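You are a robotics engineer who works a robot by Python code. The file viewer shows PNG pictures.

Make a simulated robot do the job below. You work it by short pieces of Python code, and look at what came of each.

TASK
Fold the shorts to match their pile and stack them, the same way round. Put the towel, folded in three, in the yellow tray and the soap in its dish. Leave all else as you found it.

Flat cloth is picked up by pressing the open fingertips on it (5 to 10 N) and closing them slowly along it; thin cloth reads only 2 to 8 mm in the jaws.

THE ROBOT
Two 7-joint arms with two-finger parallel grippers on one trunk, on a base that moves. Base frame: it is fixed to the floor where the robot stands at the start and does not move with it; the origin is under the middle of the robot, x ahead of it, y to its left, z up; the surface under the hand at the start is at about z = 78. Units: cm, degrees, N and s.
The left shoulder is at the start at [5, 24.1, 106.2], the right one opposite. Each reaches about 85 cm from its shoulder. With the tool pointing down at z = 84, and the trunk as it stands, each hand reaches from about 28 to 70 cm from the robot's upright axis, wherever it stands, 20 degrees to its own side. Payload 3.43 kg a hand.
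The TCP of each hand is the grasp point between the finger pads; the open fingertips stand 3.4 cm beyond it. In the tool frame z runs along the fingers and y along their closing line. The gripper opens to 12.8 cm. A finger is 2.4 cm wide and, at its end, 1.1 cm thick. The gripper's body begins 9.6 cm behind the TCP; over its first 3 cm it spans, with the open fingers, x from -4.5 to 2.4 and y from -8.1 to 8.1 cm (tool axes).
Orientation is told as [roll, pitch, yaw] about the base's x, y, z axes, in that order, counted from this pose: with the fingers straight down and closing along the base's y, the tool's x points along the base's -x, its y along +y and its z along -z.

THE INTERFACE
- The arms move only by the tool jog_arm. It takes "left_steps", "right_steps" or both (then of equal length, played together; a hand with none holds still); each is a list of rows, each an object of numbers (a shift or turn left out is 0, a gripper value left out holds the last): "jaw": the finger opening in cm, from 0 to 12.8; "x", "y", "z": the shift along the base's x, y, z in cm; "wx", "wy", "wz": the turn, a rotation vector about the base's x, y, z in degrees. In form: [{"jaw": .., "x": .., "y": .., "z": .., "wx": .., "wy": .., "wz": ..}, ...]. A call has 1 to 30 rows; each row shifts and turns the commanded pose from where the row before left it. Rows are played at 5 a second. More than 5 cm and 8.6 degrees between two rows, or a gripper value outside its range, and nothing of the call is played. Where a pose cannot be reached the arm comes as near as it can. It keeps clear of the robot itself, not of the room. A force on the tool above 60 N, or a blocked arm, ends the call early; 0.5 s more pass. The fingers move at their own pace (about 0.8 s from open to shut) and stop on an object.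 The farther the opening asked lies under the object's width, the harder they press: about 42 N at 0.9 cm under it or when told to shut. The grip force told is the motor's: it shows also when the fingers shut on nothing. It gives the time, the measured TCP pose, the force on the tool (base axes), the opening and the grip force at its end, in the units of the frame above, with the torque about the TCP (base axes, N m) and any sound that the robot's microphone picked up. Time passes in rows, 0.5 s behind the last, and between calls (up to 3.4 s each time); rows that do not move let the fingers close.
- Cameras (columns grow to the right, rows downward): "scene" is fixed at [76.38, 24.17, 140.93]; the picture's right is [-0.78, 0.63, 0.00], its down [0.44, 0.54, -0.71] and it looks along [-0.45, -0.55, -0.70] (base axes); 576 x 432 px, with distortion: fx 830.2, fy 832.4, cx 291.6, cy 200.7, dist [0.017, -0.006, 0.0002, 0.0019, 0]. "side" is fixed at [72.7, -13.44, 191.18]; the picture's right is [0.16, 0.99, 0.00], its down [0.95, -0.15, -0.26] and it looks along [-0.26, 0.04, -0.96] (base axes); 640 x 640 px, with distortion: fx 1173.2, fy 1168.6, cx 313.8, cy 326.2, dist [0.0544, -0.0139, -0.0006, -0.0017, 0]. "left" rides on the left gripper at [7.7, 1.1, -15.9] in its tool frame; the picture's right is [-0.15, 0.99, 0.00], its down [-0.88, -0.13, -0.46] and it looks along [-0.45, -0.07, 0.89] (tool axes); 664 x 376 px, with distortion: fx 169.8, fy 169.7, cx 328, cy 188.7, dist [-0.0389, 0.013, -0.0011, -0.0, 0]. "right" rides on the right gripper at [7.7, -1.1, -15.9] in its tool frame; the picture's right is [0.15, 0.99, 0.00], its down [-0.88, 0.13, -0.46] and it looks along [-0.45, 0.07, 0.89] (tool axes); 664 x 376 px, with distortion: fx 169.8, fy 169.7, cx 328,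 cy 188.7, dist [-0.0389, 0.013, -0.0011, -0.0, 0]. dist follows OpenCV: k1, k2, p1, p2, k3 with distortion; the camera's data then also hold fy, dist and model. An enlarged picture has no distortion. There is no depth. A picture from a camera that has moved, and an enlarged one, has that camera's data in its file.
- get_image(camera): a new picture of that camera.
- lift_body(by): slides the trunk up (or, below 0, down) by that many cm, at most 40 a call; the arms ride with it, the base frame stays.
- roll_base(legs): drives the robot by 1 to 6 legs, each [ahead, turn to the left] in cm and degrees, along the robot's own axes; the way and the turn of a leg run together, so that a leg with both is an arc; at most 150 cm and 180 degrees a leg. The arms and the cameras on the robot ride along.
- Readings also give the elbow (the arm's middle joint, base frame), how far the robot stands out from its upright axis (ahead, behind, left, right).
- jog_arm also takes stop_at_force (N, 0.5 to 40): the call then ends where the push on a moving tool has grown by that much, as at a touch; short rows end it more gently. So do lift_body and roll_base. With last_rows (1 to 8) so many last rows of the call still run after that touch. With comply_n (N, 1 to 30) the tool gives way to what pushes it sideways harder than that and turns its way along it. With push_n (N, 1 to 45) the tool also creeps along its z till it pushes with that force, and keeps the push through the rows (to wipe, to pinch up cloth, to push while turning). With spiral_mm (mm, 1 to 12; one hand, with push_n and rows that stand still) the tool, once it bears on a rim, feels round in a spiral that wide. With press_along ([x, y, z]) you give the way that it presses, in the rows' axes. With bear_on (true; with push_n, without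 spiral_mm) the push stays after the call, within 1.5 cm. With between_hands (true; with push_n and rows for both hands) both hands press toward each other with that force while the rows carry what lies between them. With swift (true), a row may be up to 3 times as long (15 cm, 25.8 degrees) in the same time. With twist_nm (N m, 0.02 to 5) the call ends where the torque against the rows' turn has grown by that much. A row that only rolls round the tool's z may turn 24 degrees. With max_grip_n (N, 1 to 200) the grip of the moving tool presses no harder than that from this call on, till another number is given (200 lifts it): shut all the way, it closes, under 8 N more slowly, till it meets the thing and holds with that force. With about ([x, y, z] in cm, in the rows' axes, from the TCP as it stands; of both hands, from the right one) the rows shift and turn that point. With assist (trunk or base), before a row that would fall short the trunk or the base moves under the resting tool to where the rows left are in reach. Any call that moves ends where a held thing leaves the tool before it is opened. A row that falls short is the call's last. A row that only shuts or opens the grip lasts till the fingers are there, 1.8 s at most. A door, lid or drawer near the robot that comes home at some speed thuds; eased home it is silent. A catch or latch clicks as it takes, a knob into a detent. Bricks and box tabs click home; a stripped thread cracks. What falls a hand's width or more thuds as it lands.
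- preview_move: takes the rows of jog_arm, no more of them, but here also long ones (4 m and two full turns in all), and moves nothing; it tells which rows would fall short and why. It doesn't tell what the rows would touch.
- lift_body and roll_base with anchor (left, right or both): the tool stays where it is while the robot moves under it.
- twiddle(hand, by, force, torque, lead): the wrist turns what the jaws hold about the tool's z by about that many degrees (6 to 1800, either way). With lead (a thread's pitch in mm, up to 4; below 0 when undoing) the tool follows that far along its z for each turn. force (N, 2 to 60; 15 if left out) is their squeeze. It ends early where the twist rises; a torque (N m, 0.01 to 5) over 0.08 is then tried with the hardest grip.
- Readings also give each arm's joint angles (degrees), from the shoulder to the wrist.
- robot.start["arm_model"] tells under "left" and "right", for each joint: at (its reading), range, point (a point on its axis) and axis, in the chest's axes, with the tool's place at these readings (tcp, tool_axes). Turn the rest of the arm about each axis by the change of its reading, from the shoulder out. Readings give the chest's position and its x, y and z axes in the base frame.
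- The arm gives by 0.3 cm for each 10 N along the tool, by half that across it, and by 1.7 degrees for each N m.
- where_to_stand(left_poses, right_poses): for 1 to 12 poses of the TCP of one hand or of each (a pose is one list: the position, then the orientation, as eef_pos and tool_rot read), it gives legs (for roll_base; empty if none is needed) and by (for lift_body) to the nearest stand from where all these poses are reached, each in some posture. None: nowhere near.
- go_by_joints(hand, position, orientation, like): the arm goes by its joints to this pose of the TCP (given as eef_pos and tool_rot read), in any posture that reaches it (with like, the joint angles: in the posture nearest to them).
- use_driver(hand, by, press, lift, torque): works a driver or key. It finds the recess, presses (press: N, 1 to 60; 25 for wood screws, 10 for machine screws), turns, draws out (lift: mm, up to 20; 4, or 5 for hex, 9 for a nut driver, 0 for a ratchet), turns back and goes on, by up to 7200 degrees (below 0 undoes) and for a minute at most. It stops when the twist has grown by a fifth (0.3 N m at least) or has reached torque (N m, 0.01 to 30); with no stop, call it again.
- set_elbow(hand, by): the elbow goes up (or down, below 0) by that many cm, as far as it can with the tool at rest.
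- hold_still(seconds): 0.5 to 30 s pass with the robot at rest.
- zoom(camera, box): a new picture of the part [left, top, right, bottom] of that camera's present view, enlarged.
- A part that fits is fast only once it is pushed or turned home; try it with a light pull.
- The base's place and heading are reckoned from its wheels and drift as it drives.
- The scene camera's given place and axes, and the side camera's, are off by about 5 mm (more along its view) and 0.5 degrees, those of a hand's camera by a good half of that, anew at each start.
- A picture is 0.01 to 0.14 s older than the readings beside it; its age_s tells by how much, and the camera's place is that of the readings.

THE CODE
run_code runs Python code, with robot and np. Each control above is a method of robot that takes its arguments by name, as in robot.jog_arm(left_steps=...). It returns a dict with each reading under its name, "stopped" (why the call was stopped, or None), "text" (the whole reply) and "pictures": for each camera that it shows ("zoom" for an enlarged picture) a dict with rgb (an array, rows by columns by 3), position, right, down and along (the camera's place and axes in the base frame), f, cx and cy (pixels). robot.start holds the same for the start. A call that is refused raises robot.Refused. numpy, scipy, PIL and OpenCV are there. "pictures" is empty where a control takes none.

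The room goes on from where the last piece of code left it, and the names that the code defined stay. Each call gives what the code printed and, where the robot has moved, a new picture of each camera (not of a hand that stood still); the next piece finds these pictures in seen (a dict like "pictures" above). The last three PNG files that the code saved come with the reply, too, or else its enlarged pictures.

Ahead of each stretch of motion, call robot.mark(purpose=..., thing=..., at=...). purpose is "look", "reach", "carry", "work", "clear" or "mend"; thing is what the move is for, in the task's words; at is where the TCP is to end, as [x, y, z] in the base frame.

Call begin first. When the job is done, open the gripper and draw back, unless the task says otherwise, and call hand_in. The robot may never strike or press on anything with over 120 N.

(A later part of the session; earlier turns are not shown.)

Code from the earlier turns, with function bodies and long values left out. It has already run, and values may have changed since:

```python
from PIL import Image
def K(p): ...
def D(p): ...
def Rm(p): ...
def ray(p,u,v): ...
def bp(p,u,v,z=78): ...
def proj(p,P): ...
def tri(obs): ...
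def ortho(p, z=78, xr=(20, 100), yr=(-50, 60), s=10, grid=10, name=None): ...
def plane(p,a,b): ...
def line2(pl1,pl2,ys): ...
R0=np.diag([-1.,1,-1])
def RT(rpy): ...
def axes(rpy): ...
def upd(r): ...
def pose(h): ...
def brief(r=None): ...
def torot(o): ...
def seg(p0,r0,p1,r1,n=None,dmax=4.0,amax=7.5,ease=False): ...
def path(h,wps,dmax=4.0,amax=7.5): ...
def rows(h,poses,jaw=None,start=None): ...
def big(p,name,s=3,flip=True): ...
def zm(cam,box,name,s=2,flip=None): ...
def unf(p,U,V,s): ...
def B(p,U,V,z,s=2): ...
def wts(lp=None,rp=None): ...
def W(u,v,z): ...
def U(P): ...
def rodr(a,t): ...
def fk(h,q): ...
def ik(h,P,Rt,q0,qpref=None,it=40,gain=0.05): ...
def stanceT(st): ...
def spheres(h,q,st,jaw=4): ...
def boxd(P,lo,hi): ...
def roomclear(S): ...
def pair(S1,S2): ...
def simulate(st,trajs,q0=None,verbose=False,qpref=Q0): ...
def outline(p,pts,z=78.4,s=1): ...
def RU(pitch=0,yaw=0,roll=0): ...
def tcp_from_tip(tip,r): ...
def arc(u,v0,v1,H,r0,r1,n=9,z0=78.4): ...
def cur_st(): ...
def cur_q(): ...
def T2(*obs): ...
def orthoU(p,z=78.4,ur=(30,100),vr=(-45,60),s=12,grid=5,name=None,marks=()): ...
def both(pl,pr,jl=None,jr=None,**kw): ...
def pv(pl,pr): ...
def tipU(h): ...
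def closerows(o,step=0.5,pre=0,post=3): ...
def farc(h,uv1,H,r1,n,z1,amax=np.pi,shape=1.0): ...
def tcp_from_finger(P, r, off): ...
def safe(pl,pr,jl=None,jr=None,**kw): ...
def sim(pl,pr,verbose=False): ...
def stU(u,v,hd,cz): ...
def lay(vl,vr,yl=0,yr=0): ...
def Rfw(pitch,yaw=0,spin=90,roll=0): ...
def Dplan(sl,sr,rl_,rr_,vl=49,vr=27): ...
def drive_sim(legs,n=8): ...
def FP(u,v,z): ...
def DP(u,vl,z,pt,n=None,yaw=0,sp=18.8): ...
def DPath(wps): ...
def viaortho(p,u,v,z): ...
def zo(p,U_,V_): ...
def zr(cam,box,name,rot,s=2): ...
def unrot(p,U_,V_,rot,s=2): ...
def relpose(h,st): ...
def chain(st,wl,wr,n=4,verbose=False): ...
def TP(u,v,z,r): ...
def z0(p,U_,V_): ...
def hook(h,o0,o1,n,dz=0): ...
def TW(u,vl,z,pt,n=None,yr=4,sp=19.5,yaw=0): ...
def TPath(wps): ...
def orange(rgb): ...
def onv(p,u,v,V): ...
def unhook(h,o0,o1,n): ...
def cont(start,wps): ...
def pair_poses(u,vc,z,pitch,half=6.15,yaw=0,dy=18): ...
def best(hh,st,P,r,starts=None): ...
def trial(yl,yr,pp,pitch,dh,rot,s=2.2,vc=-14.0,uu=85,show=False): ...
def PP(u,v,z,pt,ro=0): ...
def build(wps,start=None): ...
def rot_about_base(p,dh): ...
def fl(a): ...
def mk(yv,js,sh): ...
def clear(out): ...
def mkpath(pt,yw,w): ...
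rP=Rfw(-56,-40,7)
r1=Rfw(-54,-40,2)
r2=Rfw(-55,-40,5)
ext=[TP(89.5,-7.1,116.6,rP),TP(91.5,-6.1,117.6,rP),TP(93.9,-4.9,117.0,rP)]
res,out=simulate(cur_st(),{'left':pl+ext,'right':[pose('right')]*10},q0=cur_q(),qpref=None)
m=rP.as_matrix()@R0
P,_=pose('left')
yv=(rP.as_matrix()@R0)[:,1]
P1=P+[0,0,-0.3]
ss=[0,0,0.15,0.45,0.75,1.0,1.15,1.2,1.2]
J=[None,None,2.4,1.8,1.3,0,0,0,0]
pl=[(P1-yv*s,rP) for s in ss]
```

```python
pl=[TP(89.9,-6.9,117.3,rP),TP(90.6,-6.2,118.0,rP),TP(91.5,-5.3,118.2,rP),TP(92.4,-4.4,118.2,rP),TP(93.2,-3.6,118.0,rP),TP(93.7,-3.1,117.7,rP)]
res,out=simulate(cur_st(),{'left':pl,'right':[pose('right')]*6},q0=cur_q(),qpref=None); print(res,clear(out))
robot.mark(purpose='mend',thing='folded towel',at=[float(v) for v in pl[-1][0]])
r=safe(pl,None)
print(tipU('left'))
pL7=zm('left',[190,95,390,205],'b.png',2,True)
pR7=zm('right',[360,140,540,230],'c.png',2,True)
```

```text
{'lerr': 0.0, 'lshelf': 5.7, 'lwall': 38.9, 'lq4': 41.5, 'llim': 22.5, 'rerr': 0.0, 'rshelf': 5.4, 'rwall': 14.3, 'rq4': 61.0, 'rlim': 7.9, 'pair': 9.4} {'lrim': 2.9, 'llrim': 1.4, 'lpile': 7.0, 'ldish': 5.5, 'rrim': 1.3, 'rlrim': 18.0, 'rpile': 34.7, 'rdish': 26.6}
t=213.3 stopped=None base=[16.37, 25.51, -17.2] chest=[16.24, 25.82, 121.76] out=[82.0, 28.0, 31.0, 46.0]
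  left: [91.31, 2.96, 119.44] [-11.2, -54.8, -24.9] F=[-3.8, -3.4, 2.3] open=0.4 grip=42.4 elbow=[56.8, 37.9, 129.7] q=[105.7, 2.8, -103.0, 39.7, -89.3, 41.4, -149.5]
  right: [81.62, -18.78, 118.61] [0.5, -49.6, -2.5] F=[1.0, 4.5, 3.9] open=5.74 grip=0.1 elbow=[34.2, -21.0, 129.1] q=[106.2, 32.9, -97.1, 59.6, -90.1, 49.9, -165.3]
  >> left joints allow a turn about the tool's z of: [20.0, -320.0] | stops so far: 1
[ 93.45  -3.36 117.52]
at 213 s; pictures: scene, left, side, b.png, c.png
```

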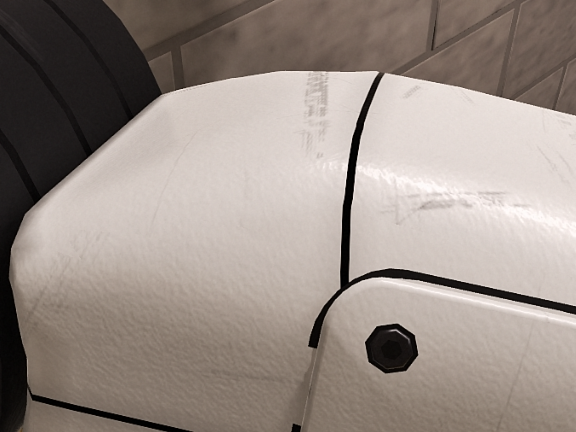

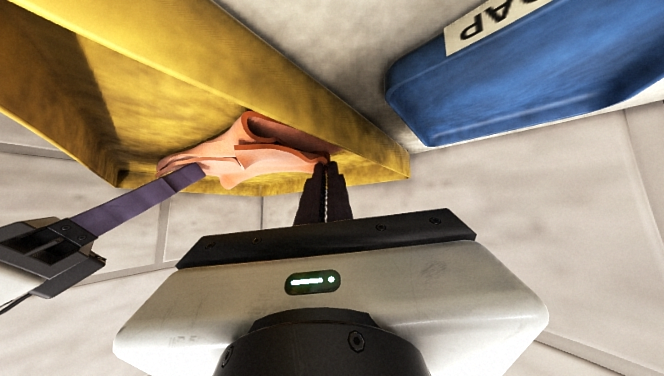

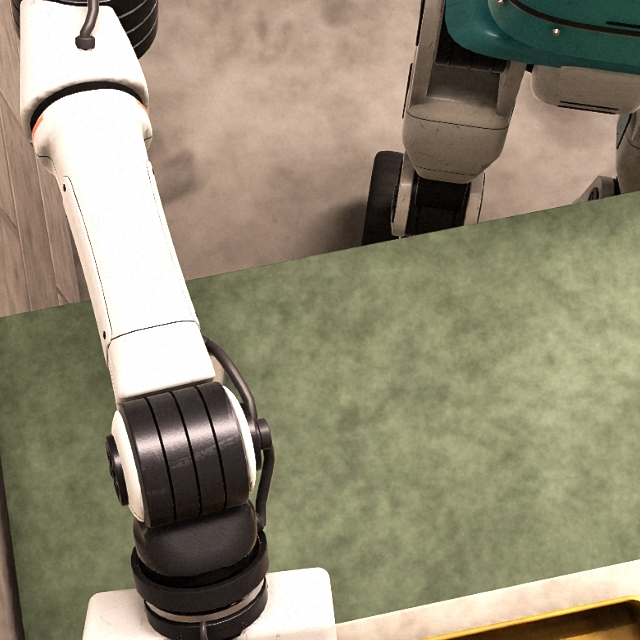

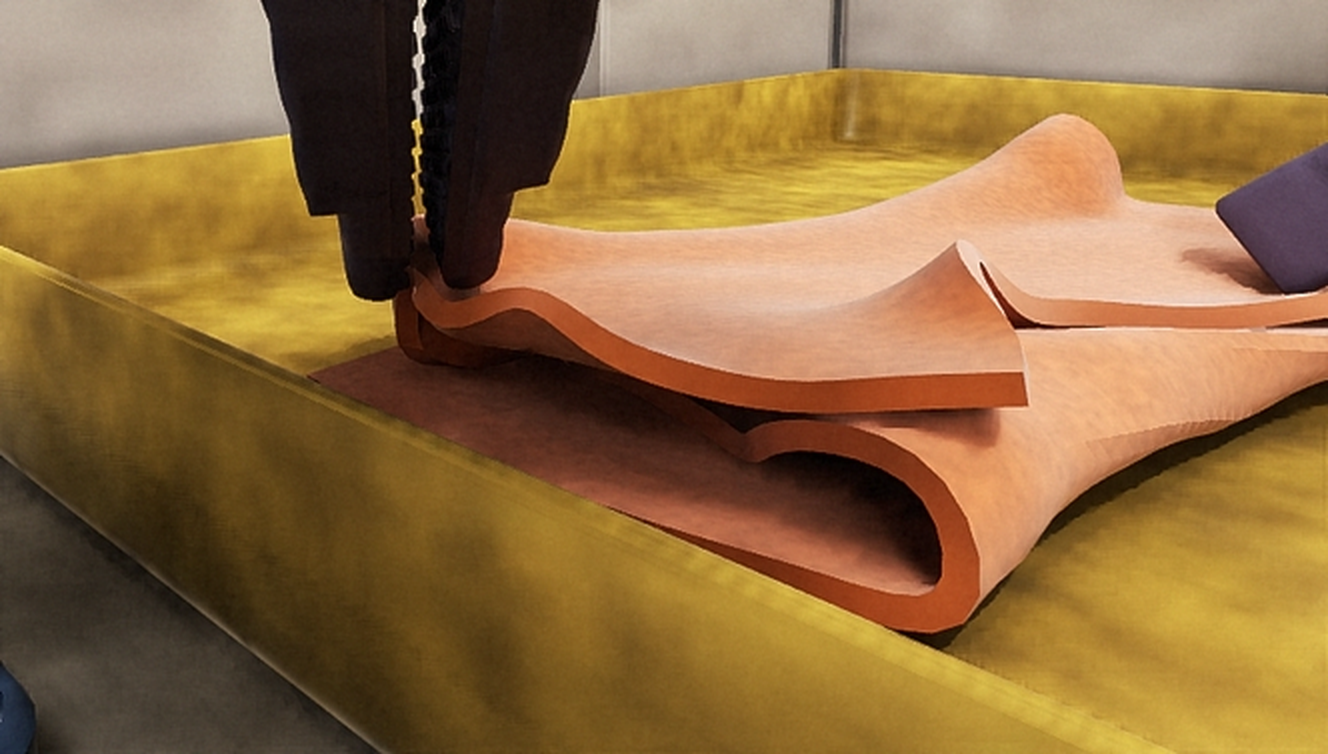

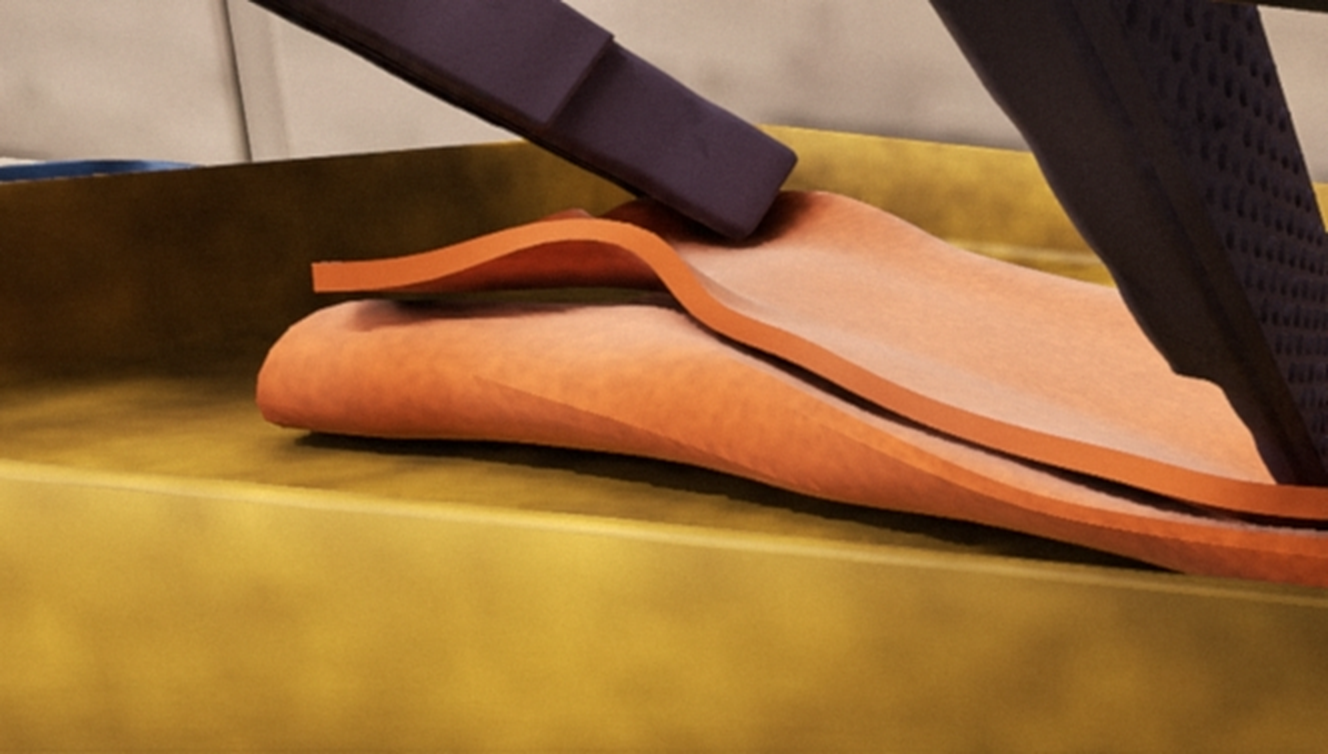

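```python
rQ=Rfw(-52,-38,3)
pl=[TP(93.3,-3.5,117.1,rP),TP(93.5,-3.2,117.0,rP),TP(93.9,-2.7,117.1,rP),TP(94.0,-2.6,117.3,rP),TP(93.6,-2.3,119.0,rP),TP(92.2,-1.8,121.5,rP),TP(90,-1.2,124,rQ),TP(87.5,-0.6,126,Rfw(-49,-36,0)),TP(85,0,127.5,Rfw(-46,-34,0)),TP(83,0.5,128.5,Rfw(-44,-32,0))]
jl=[None,1.3,2.2,2.2,2.2,2.2,2.2,2.2,2.2,2.2]
P,Rr0=pose('right')
pr=[(P,Rr0)]*3+[(P+[0,0,0.8],Rr0),TP(82.8,-23.0,119.2,Rfw(-49,-6,0)),TP(82,-22.8,121.5,Rfw(-48,-7,0)),TP(81,-22.5,124,Rfw(-47,-8,0)),TP(80,-22.2,126,Rfw(-46,-9,0)),TP(79,-22,127.5,Rfw(-45,-10,0)),TP(78,-22,128.5,Rfw(-44,-11,0))]
res,out=simulate(cur_st(),{'left':pl,'right':pr},q0=cur_q(),qpref=None); print(res,clear(out))
robot.mark(purpose='clear',thing='folded towel',at=[float(v) for v in pl[-1][0]])
r=safe(pl,pr,jl,None)
print(tipU('left'),tipU('right'))
pL9=zm('left',[190,0,470,190],'b.png',2,True)
pR9=zm('right',[260,20,560,200],'c.png',2,True)
```

```text
{'lerr': 0.0, 'lshelf': 5.4, 'lwall': 42.3, 'lq4': 42.3, 'llim': 23.7, 'rerr': 0.0, 'rshelf': 5.4, 'rwall': 14.4, 'rq4': 55.9, 'rlim': 7.3, 'pair': 11.1} {'lrim': 5.6, 'llrim': 0.7, 'lpile': 6.4, 'ldish': 4.8, 'rrim': 1.4, 'rlrim': 17.9, 'rpile': 34.6, 'rdish': 26.4}
t=215.7 stopped=None base=[16.36, 25.51, -17.2] chest=[16.31, 25.82, 121.76] out=[74.0, 28.0, 30.0, 44.0]
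  left: [81.03, 6.0, 130.89] [0.6, -44.2, -29.0] F=[0.3, 2.0, 1.1] open=2.21 grip=0.1 elbow=[52.9, 39.0, 138.9] q=[124.1, 2.5, -101.2, 49.0, -84.4, 69.7, -142.5]
  right: [76.61, -18.06, 130.63] [-0.4, -43.3, -7.7] F=[-0.2, 2.7, -0.6] open=5.74 grip=0.0 elbow=[33.2, -18.6, 135.6] q=[119.9, 28.8, -95.1, 54.1, -86.8, 71.4, -162.7]
  >> left joints allow a turn about the tool's z of: [30.0, -320.0] | right joints allow a turn about the tool's z of: [330.0, -10.0] | stops so far: 1
[ 83.26   0.82 128.45] [ 77.92 -22.23 128.16]
at 216 s; pictures: scene, right, left, side, b.png, c.png
```

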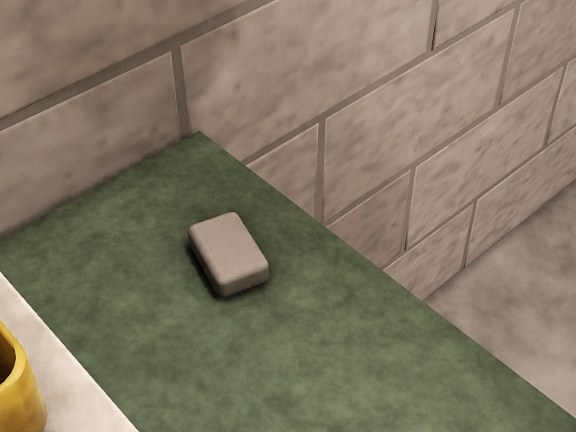

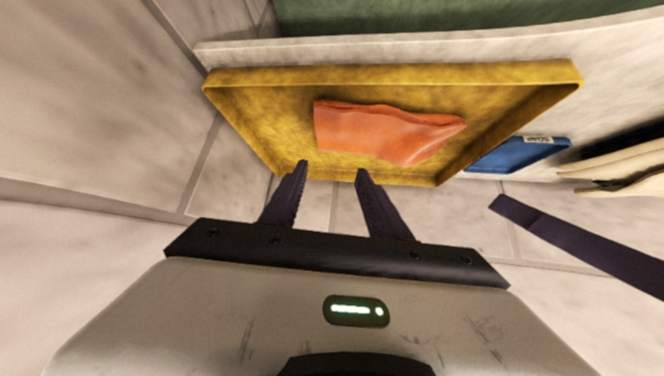

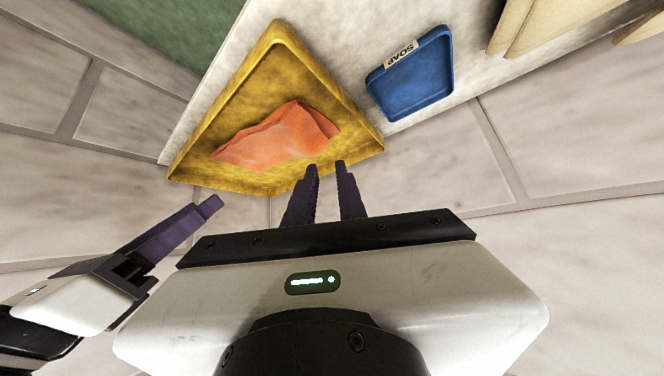

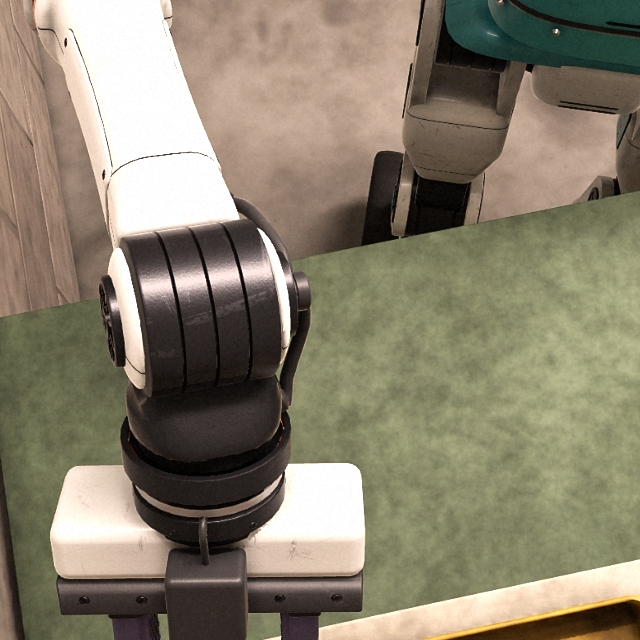

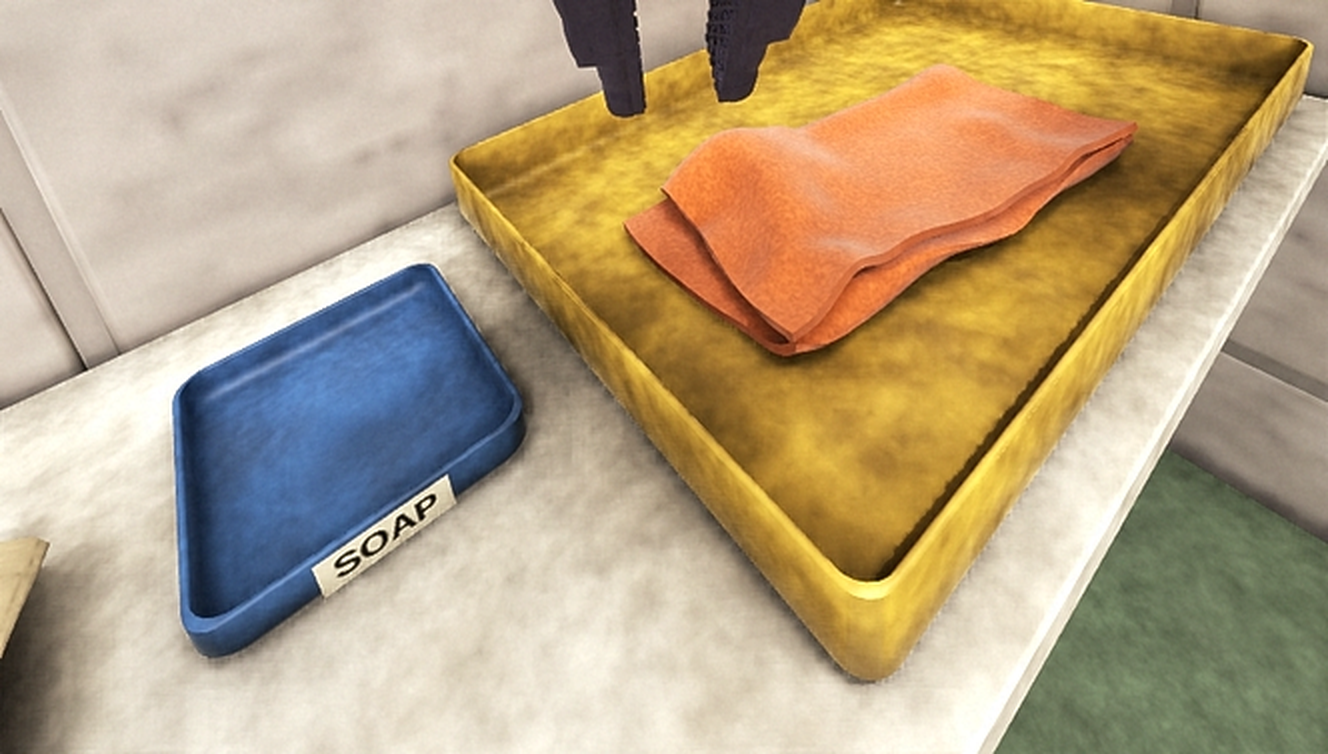

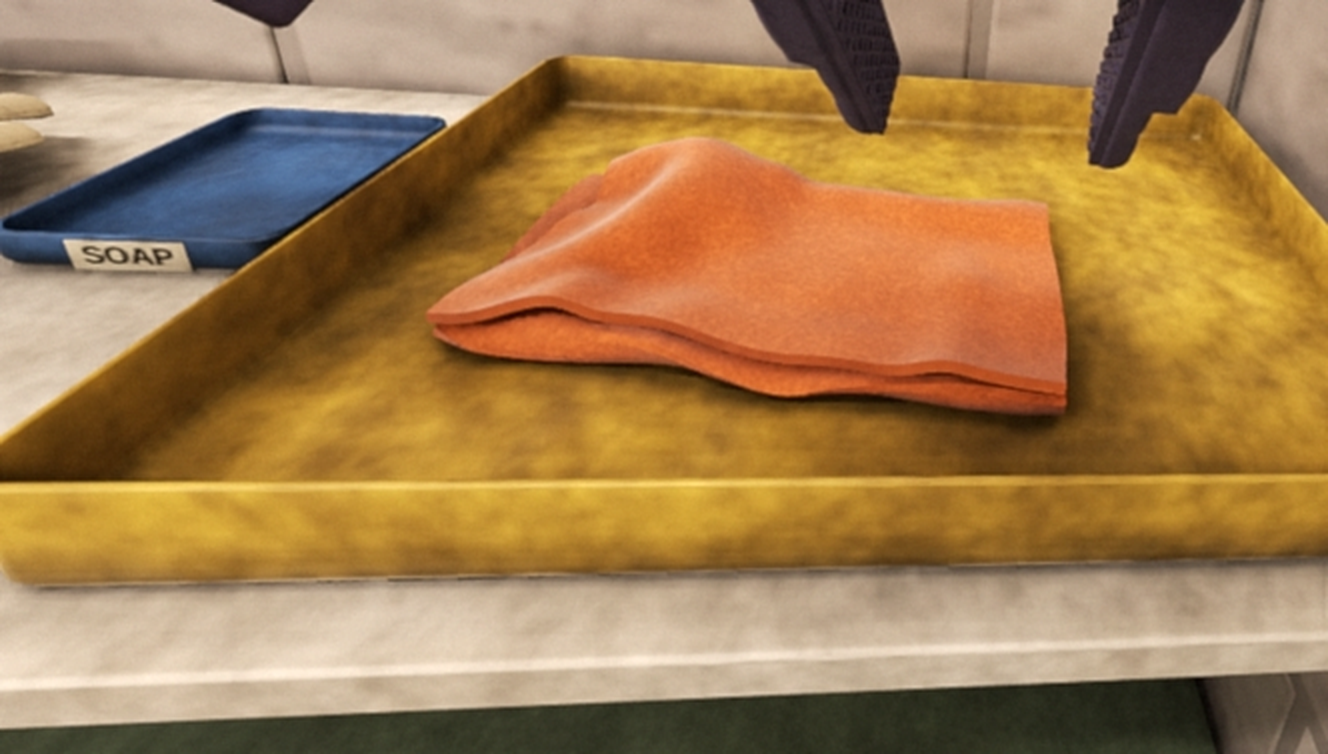

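```python
pL10=zm('left',[200,85,360,180],'b.png',2,True)
pR10=zm('right',[305,88,475,178],'c.png',2,True)
o1=orthoU(pL9,115.4,(72,108),(-32,22),16,5)
o2=orthoU(pR9,115.4,(72,108),(-32,22),16,5)
Image.fromarray(np.vstack([o1,o2])).save('a.png')
for nm,a,b in [('hump',(745,130),(700,139)),('top FL',(795,335),(428,315)),('top FR',(1137,125),(1066,385)),('top BR',(945,66),(1047,203)),('top BL',(662,190),(610,165)),('bottom BL',(624,223),(590,176)),('dish FL',(190,630),(0,228)),('dish BL',(178,392),(255,108)),('dish BR',(432,263),(445,120)),('label l',(312,568),(63,240)),('label r',(450,475),(183,243))]:
    X,e=tri([(pL9,*fl(a)),(pR9,*fl(b))]); print(nm,np.round(U(X),1),e)
```

```text
hump [ 91.1  -8.8 119.2] [0.22, 0.22]
top FL [ 81.5  -2.1 116.7] [0.03, 0.03]
top FR [ 78.6 -25.7 116.8] [0.08, 0.08]
top BR [ 90.3 -26.6 116.8] [0.33, 0.33]
top BL [ 92.2  -3.9 117. ] [0.04, 0.04]
bottom BL [ 93.6  -2.1 115.3] [0.06, 0.06]
dish FL [ 86.2  17.1 116.3] [0.06, 0.06]
dish BL [ 97.2  17.2 116.1] [0.29, 0.29]
dish BR [ 96.6   6.9 116.5] [0.17, 0.17]
label l [ 85.5  14.1 116.4] [0.07, 0.07]
label r [ 85.6   9.9 116.3] [0.01, 0.01]
at 216 s; pictures: b.png, c.png, a.png
```

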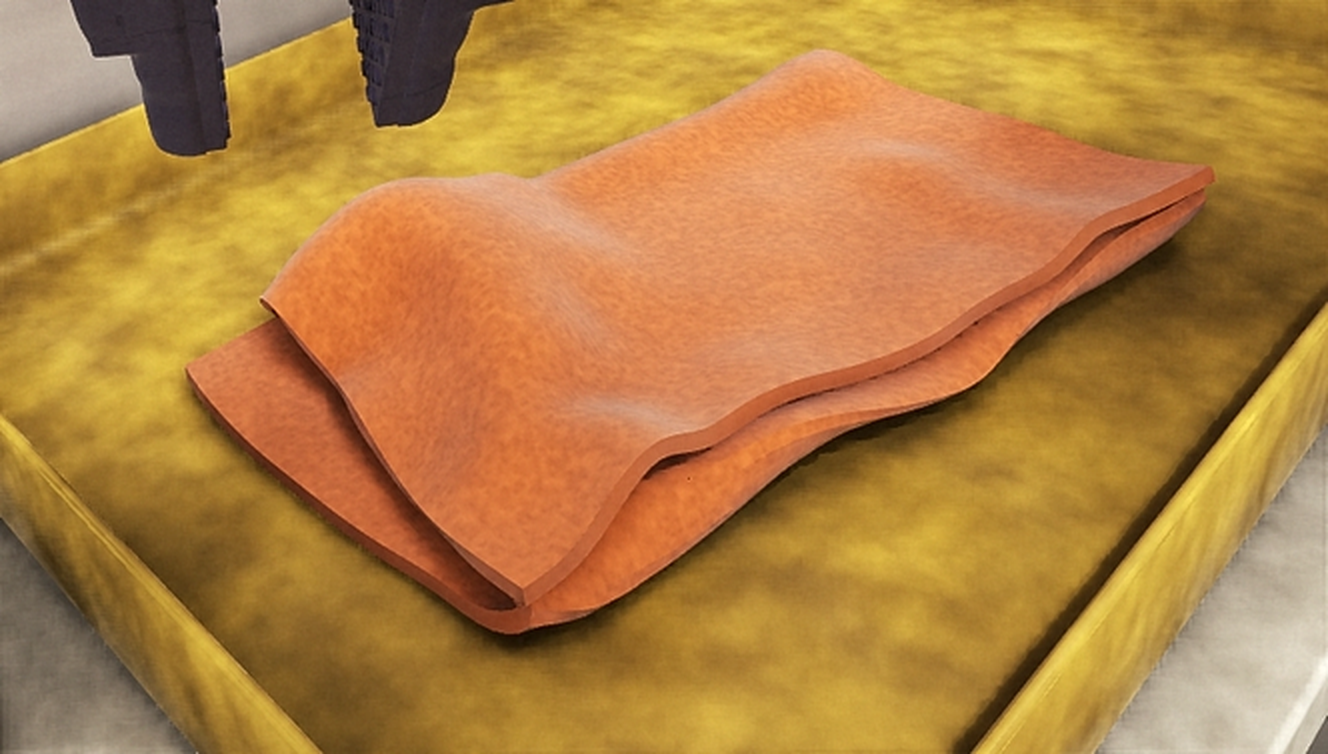

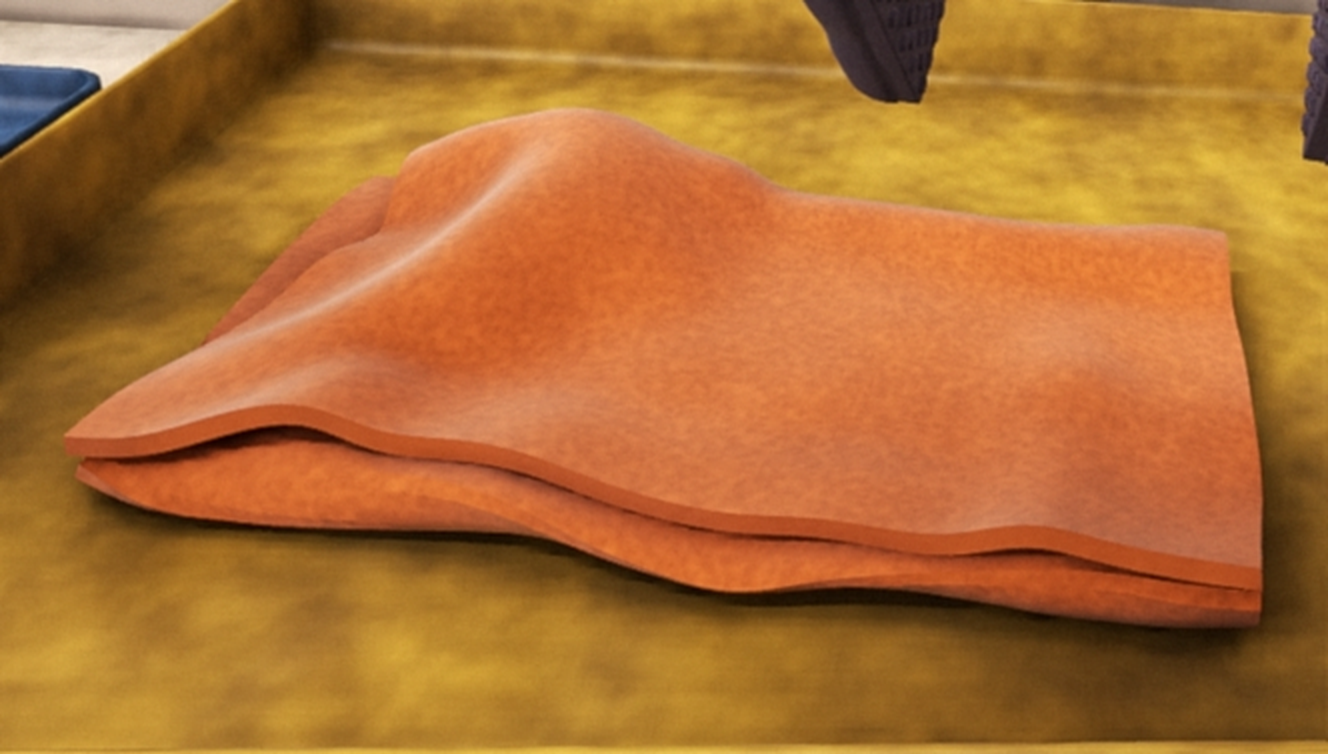

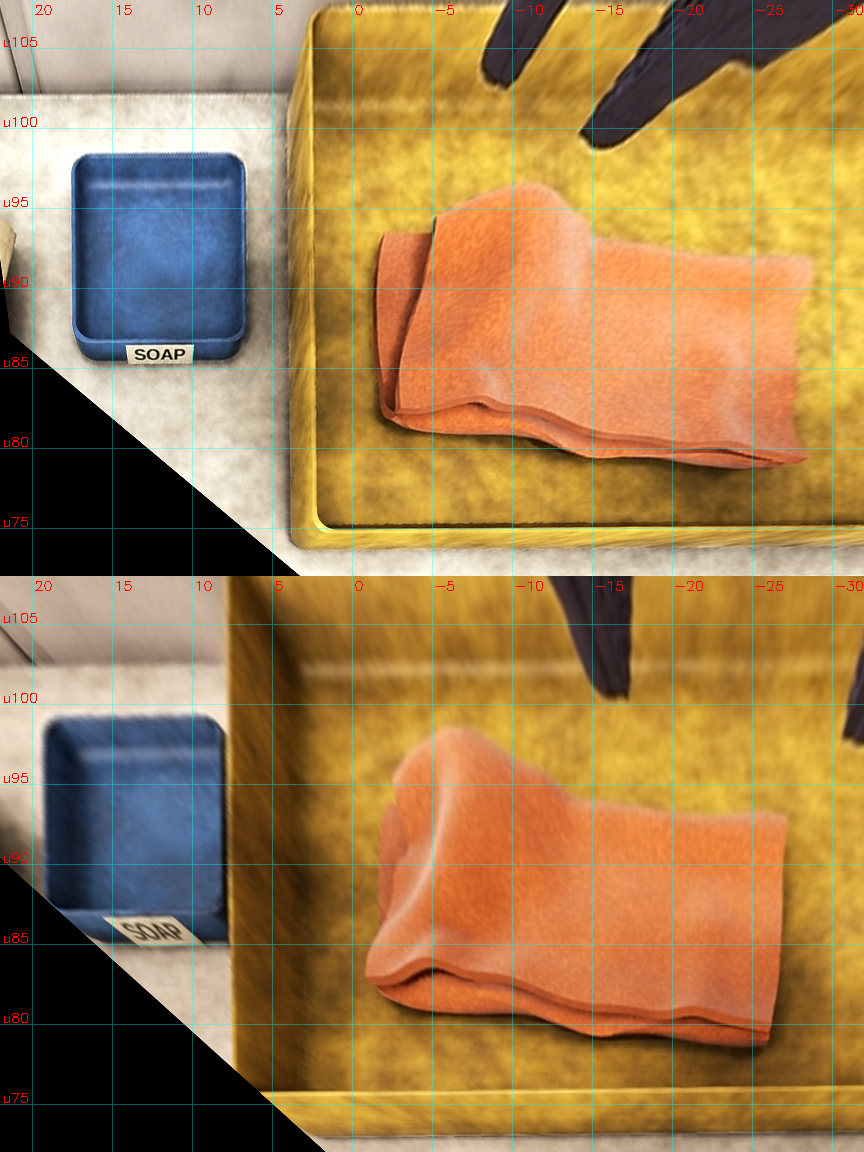

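```python
rS=Rfw(-53,-7,0)
pr=cont(pose('right'),[(*TP(85,-17,124,Rfw(-49,-9,0)),3),(*TP(89.4,-14.3,119.6,rS),2),(*TP(89.75,-14.2,117.6,rS),1),(*TP(89.75,-14.2,116.8,rS),1)])
pl=cont(pose('left'),[(*TP(76,16,130,Rfw(-45,-26,0)),4),(*TP(70.5,28,129.5,Rfw(-45,-20,0)),3)])
endp=TP(90.25,-10.2,116.45,rS)
res,out=simulate(cur_st(),{'left':pl+[pl[-1]],'right':pr+[endp]},q0=cur_q(),qpref=None); print(res,clear(out),np.round(out['left'][-1][0]),np.round(out['right'][-1][0]))
print(pv(pl+[pl[-1]],pr+[endp]))
# soap path
q1={k:out[k][-1][0] for k in out}
def soap_path(pt,yw_pick=-105,yw_place=3):
    rp=Rfw(pt,yw_pick,0); rd=Rfw(pt,yw_place,0)
    a=cont(endp,[(*TP(86,-11,123,rS),3),(*TP(66,-16,122,Rfw(-48,-25,0)),6),(*TP(54,-20,104,Rfw(-50,-65,0)),7),(*TP(47,-22,86,rp),7),(*TP(45.9,-25.9,79.6,rp),3)])
    b=cont(a[-1],[(*TP(47,-24,88,rp),3),(*TP(56,-14,106,Rfw(pt,-60,0)),7),(*TP(66,0,123,Rfw(pt,-20,0)),7),(*TP(88,11,122,rd),7),(*TP(92.8,12.1,116.2,rd),3)])
    return a,b
for pt in (-52,-56,-60):
    a,b=soap_path(pt)
    park=TP(66,36,128,Rfw(-45,-15,0))
    Lp=cont(pl[-1],[(*park,4)]); Lp+= [Lp[-1]]*(len(a+b)-4)
    res,out2=simulate(cur_st(),{'left':Lp,'right':a+b},q0=q1,qpref=None); print(pt,res,clear(out2),np.round(out2['right'][len(a)-1][0]),np.round(out2['right'][-1][0]),np.round(out2['left'][-1][0]))
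```

```text
{'lerr': 0.0, 'lshelf': 18.2, 'lwall': 47.1, 'lq4': 64.4, 'llim': 26.5, 'rerr': 0.0, 'rshelf': 5.1, 'rwall': 18.0, 'rq4': 49.6, 'rlim': 12.3, 'pair': 13.2} {'lrim': 13.7, 'llrim': 13.6, 'lpile': 13.2, 'ldish': 17.6, 'rrim': 4.2, 'rlrim': 6.3, 'rpile': 21.4, 'rdish': 13.1} [ 142.   51.  -95.  114.  -86.   88. -117.] [ 106.   14. -100.   53. -101.   47. -145.]
every row is in reach
-52 {'lerr': 0.0, 'lshelf': 19.3, 'lwall': 70.3, 'lq4': 117.8, 'llim': 16.3, 'rerr': 0.0, 'rshelf': 4.9, 'rwall': 12.6, 'rq4': 33.7, 'rlim': 9.5, 'pair': 16.2} {'lrim': 31.8, 'llrim': 31.8, 'lpile': 14.2, 'ldish': 29.3, 'rrim': 5.9, 'rlrim': 5.0, 'rpile': 4.1, 'rdish': 1.9} [  81.   28. -128.   91. -121.   98.  -18.] [ 105.  -14.  -98.   34.  -98.   49. -148.] [ 143.   64.  -88.  127.  -83.   99. -114.]
-56 {'lerr': 0.0, 'lshelf': 19.3, 'lwall': 70.3, 'lq4': 117.8, 'llim': 16.3, 'rerr': 0.0, 'rshelf': 4.6, 'rwall': 12.6, 'rq4': 43.2, 'rlim': 9.1, 'pair': 16.3} {'lrim': 31.8, 'llrim': 31.8, 'lpile': 14.2, 'ldish': 29.3, 'rrim': 5.2, 'rlrim': 4.2, 'rpile': 3.3, 'rdish': 1.6} [  80.   24. -130.   88. -120.  100.  -17.] [ 106.   -9. -101.   43. -104.   45. -138.] [ 143.   64.  -88.  127.  -83.   99. -114.]
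-60 {'lerr': 0.0, 'lshelf': 19.3, 'lwall': 70.3, 'lq4': 117.8, 'llim': 16.3, 'rerr': 0.0, 'rshelf': 3.5, 'rwall': 12.6, 'rq4': 50.0, 'rlim': 7.6, 'pair': 16.6} {'lrim': 31.8, 'llrim': 31.8, 'lpile': 14.2, 'ldish': 29.3, 'rrim': 4.2, 'rlrim': 3.4, 'rpile': 2.6, 'rdish': 1.2} [  79.   21. -131.   85. -120.  102.  -16.] [ 106.   -7. -105.   50. -110.   41. -128.] [ 143.   64.  -88.  127.  -83.   99. -114.]
at 216 s; pictures: scene, side
```

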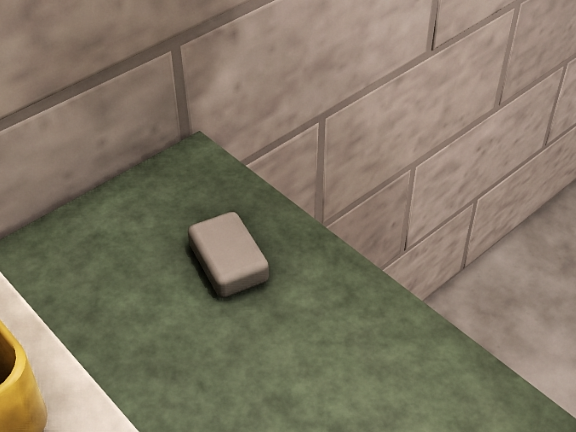

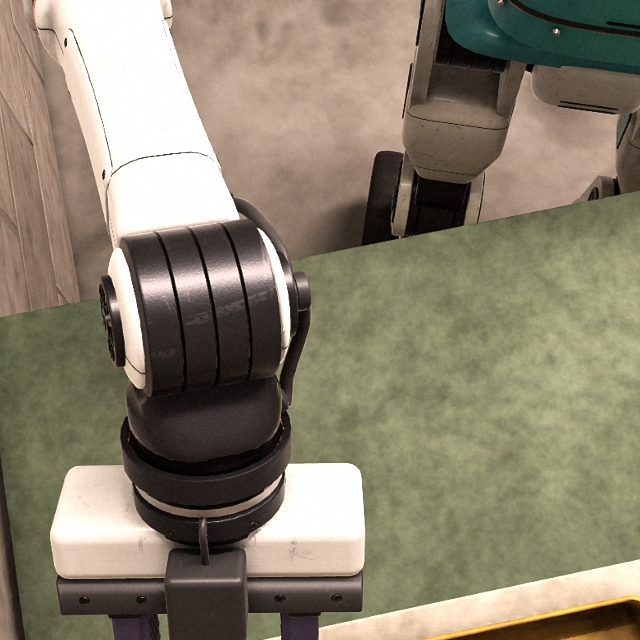

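```python
pr=cont(pose('right'),[(*TP(85,-17,124,Rfw(-49,-9,0)),4),(*TP(89.4,-14.3,119.6,rS),3),(*TP(89.75,-14.2,117.7,rS),1),(*TP(89.75,-14.2,116.8,rS),1)])
pl=cont(pose('left'),[(*TP(76,16,130,Rfw(-45,-26,0)),4),(*TP(68,34,128,Rfw(-45,-18,0)),5)])
print(len(pl),len(pr),sim(pl,pr))
robot.mark(purpose='work',thing='folded towel',at=[float(v) for v in endp[0]])
r=safe(pl,pr,None,3.5)
print(tipU('left'),tipU('right'))
pR11=zm('right',[270,110,450,205],'c.png',2,True)
```

```text
9 9 {'lerr': 0.0, 'lshelf': 18.2, 'lwall': 47.1, 'lq4': 64.4, 'llim': 21.6, 'rerr': 0.0, 'rshelf': 5.5, 'rwall': 17.6, 'rq4': 49.6, 'rlim': 11.8, 'pair': 13.6}
t=218.4 stopped=None base=[16.37, 25.51, -17.2] chest=[16.29, 25.82, 121.73] out=[82.0, 28.0, 57.0, 38.0]
  left: [63.96, 37.88, 130.42] [0.3, -45.0, -15.6] F=[1.2, 2.9, 1.6] open=2.21 grip=0.0 elbow=[44.3, 69.9, 135.9] q=[150.4, 61.6, -100.3, 123.4, -82.9, 90.2, -117.6]
  right: [87.58, -9.57, 118.79] [-0.1, -53.0, -4.4] F=[-1.1, 1.4, 0.9] open=3.54 grip=0.0 elbow=[39.6, -14.3, 129.4] q=[105.3, 17.0, -98.9, 50.5, -98.1, 46.9, -152.0]
  >> left joints allow a turn about the tool's z of: [50.0, -290.0] | right joints allow a turn about the tool's z of: [330.0, -20.0] | stops so far: 1
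[ 68.02  33.97 128.02] [ 89.7  -14.18 116.74]
at 218 s; pictures: scene, right, left, side, c.png
```

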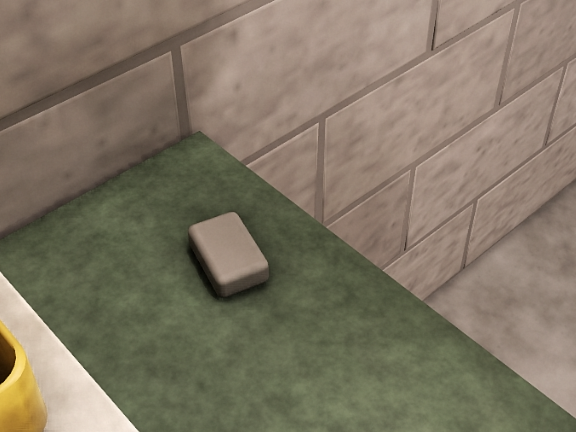

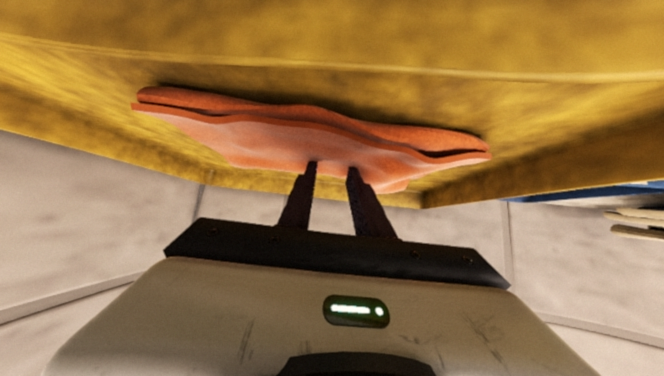

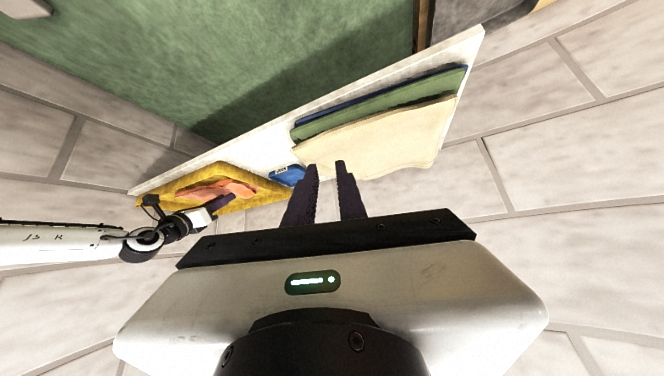

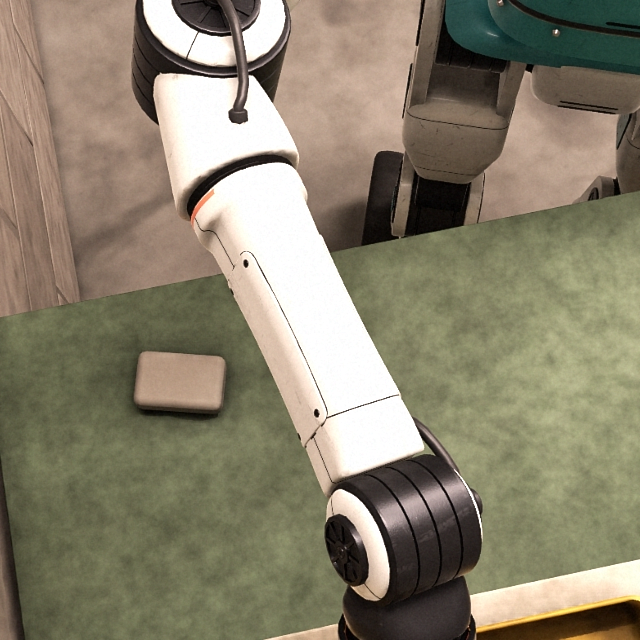

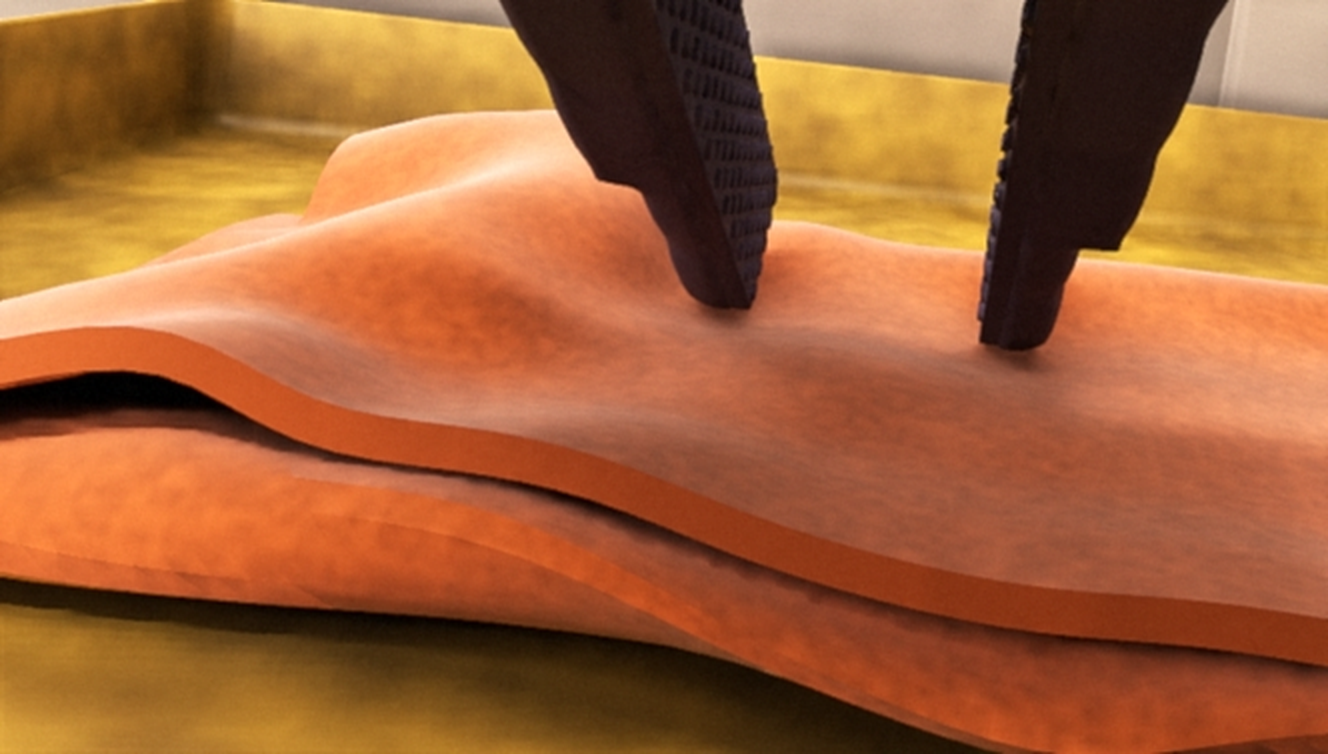

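```python
yR=(pose('right')[1].as_matrix()@R0)[:,1]; yR[2]=0
jR=[None]*4+[4.2,4.9,5.6,6.3,7.0,7.7,8.4,8.4,8.4]
sR=[0]*4+[0.15,0.35,0.35,0.35,0.35,0.35,0.35,0.2,0]
Rs=mk(yR,jR,sR)
t=robot.preview_move(right_steps=Rs)['text']; print(t[:200]); assert 'every row' in t
r=robot.jog_arm(right_steps=Rs,push_n=5,press_along=[0,0,-1]); brief(r)
print(tipU('right'))
pR11=zm('right',[265,110,465,215],'c.png',2,True)
pL11=zm('left',[165,160,285,225],'b.png',2,True)
```

```text
every row is in reach
t=221.2 stopped=None base=[16.37, 25.51, -17.2] chest=[16.27, 25.83, 121.73] out=[82.0, 28.0, 57.0, 37.0]
  left: [63.89, 37.91, 130.46] [0.3, -45.0, -15.6] F=[1.4, 2.8, 1.7] open=2.21 grip=0.1 elbow=[44.2, 69.9, 135.9] q=[150.5, 61.6, -100.2, 123.5, -82.8, 90.3, -117.6]
  right: [87.78, -7.26, 118.62] [0.0, -53.5, -4.6] F=[-1.1, 0.8, 3.4] open=8.32 grip=0.1 elbow=[40.0, -13.5, 129.6] q=[105.6, 15.3, -99.8, 52.0, -100.5, 46.8, -147.3]
  >> right joints allow a turn about the tool's z of: [330.0, -20.0] | stops so far: 1
[ 90.03 -11.89 116.6 ]
at 221 s; pictures: scene, right, side, c.png, b.png
```

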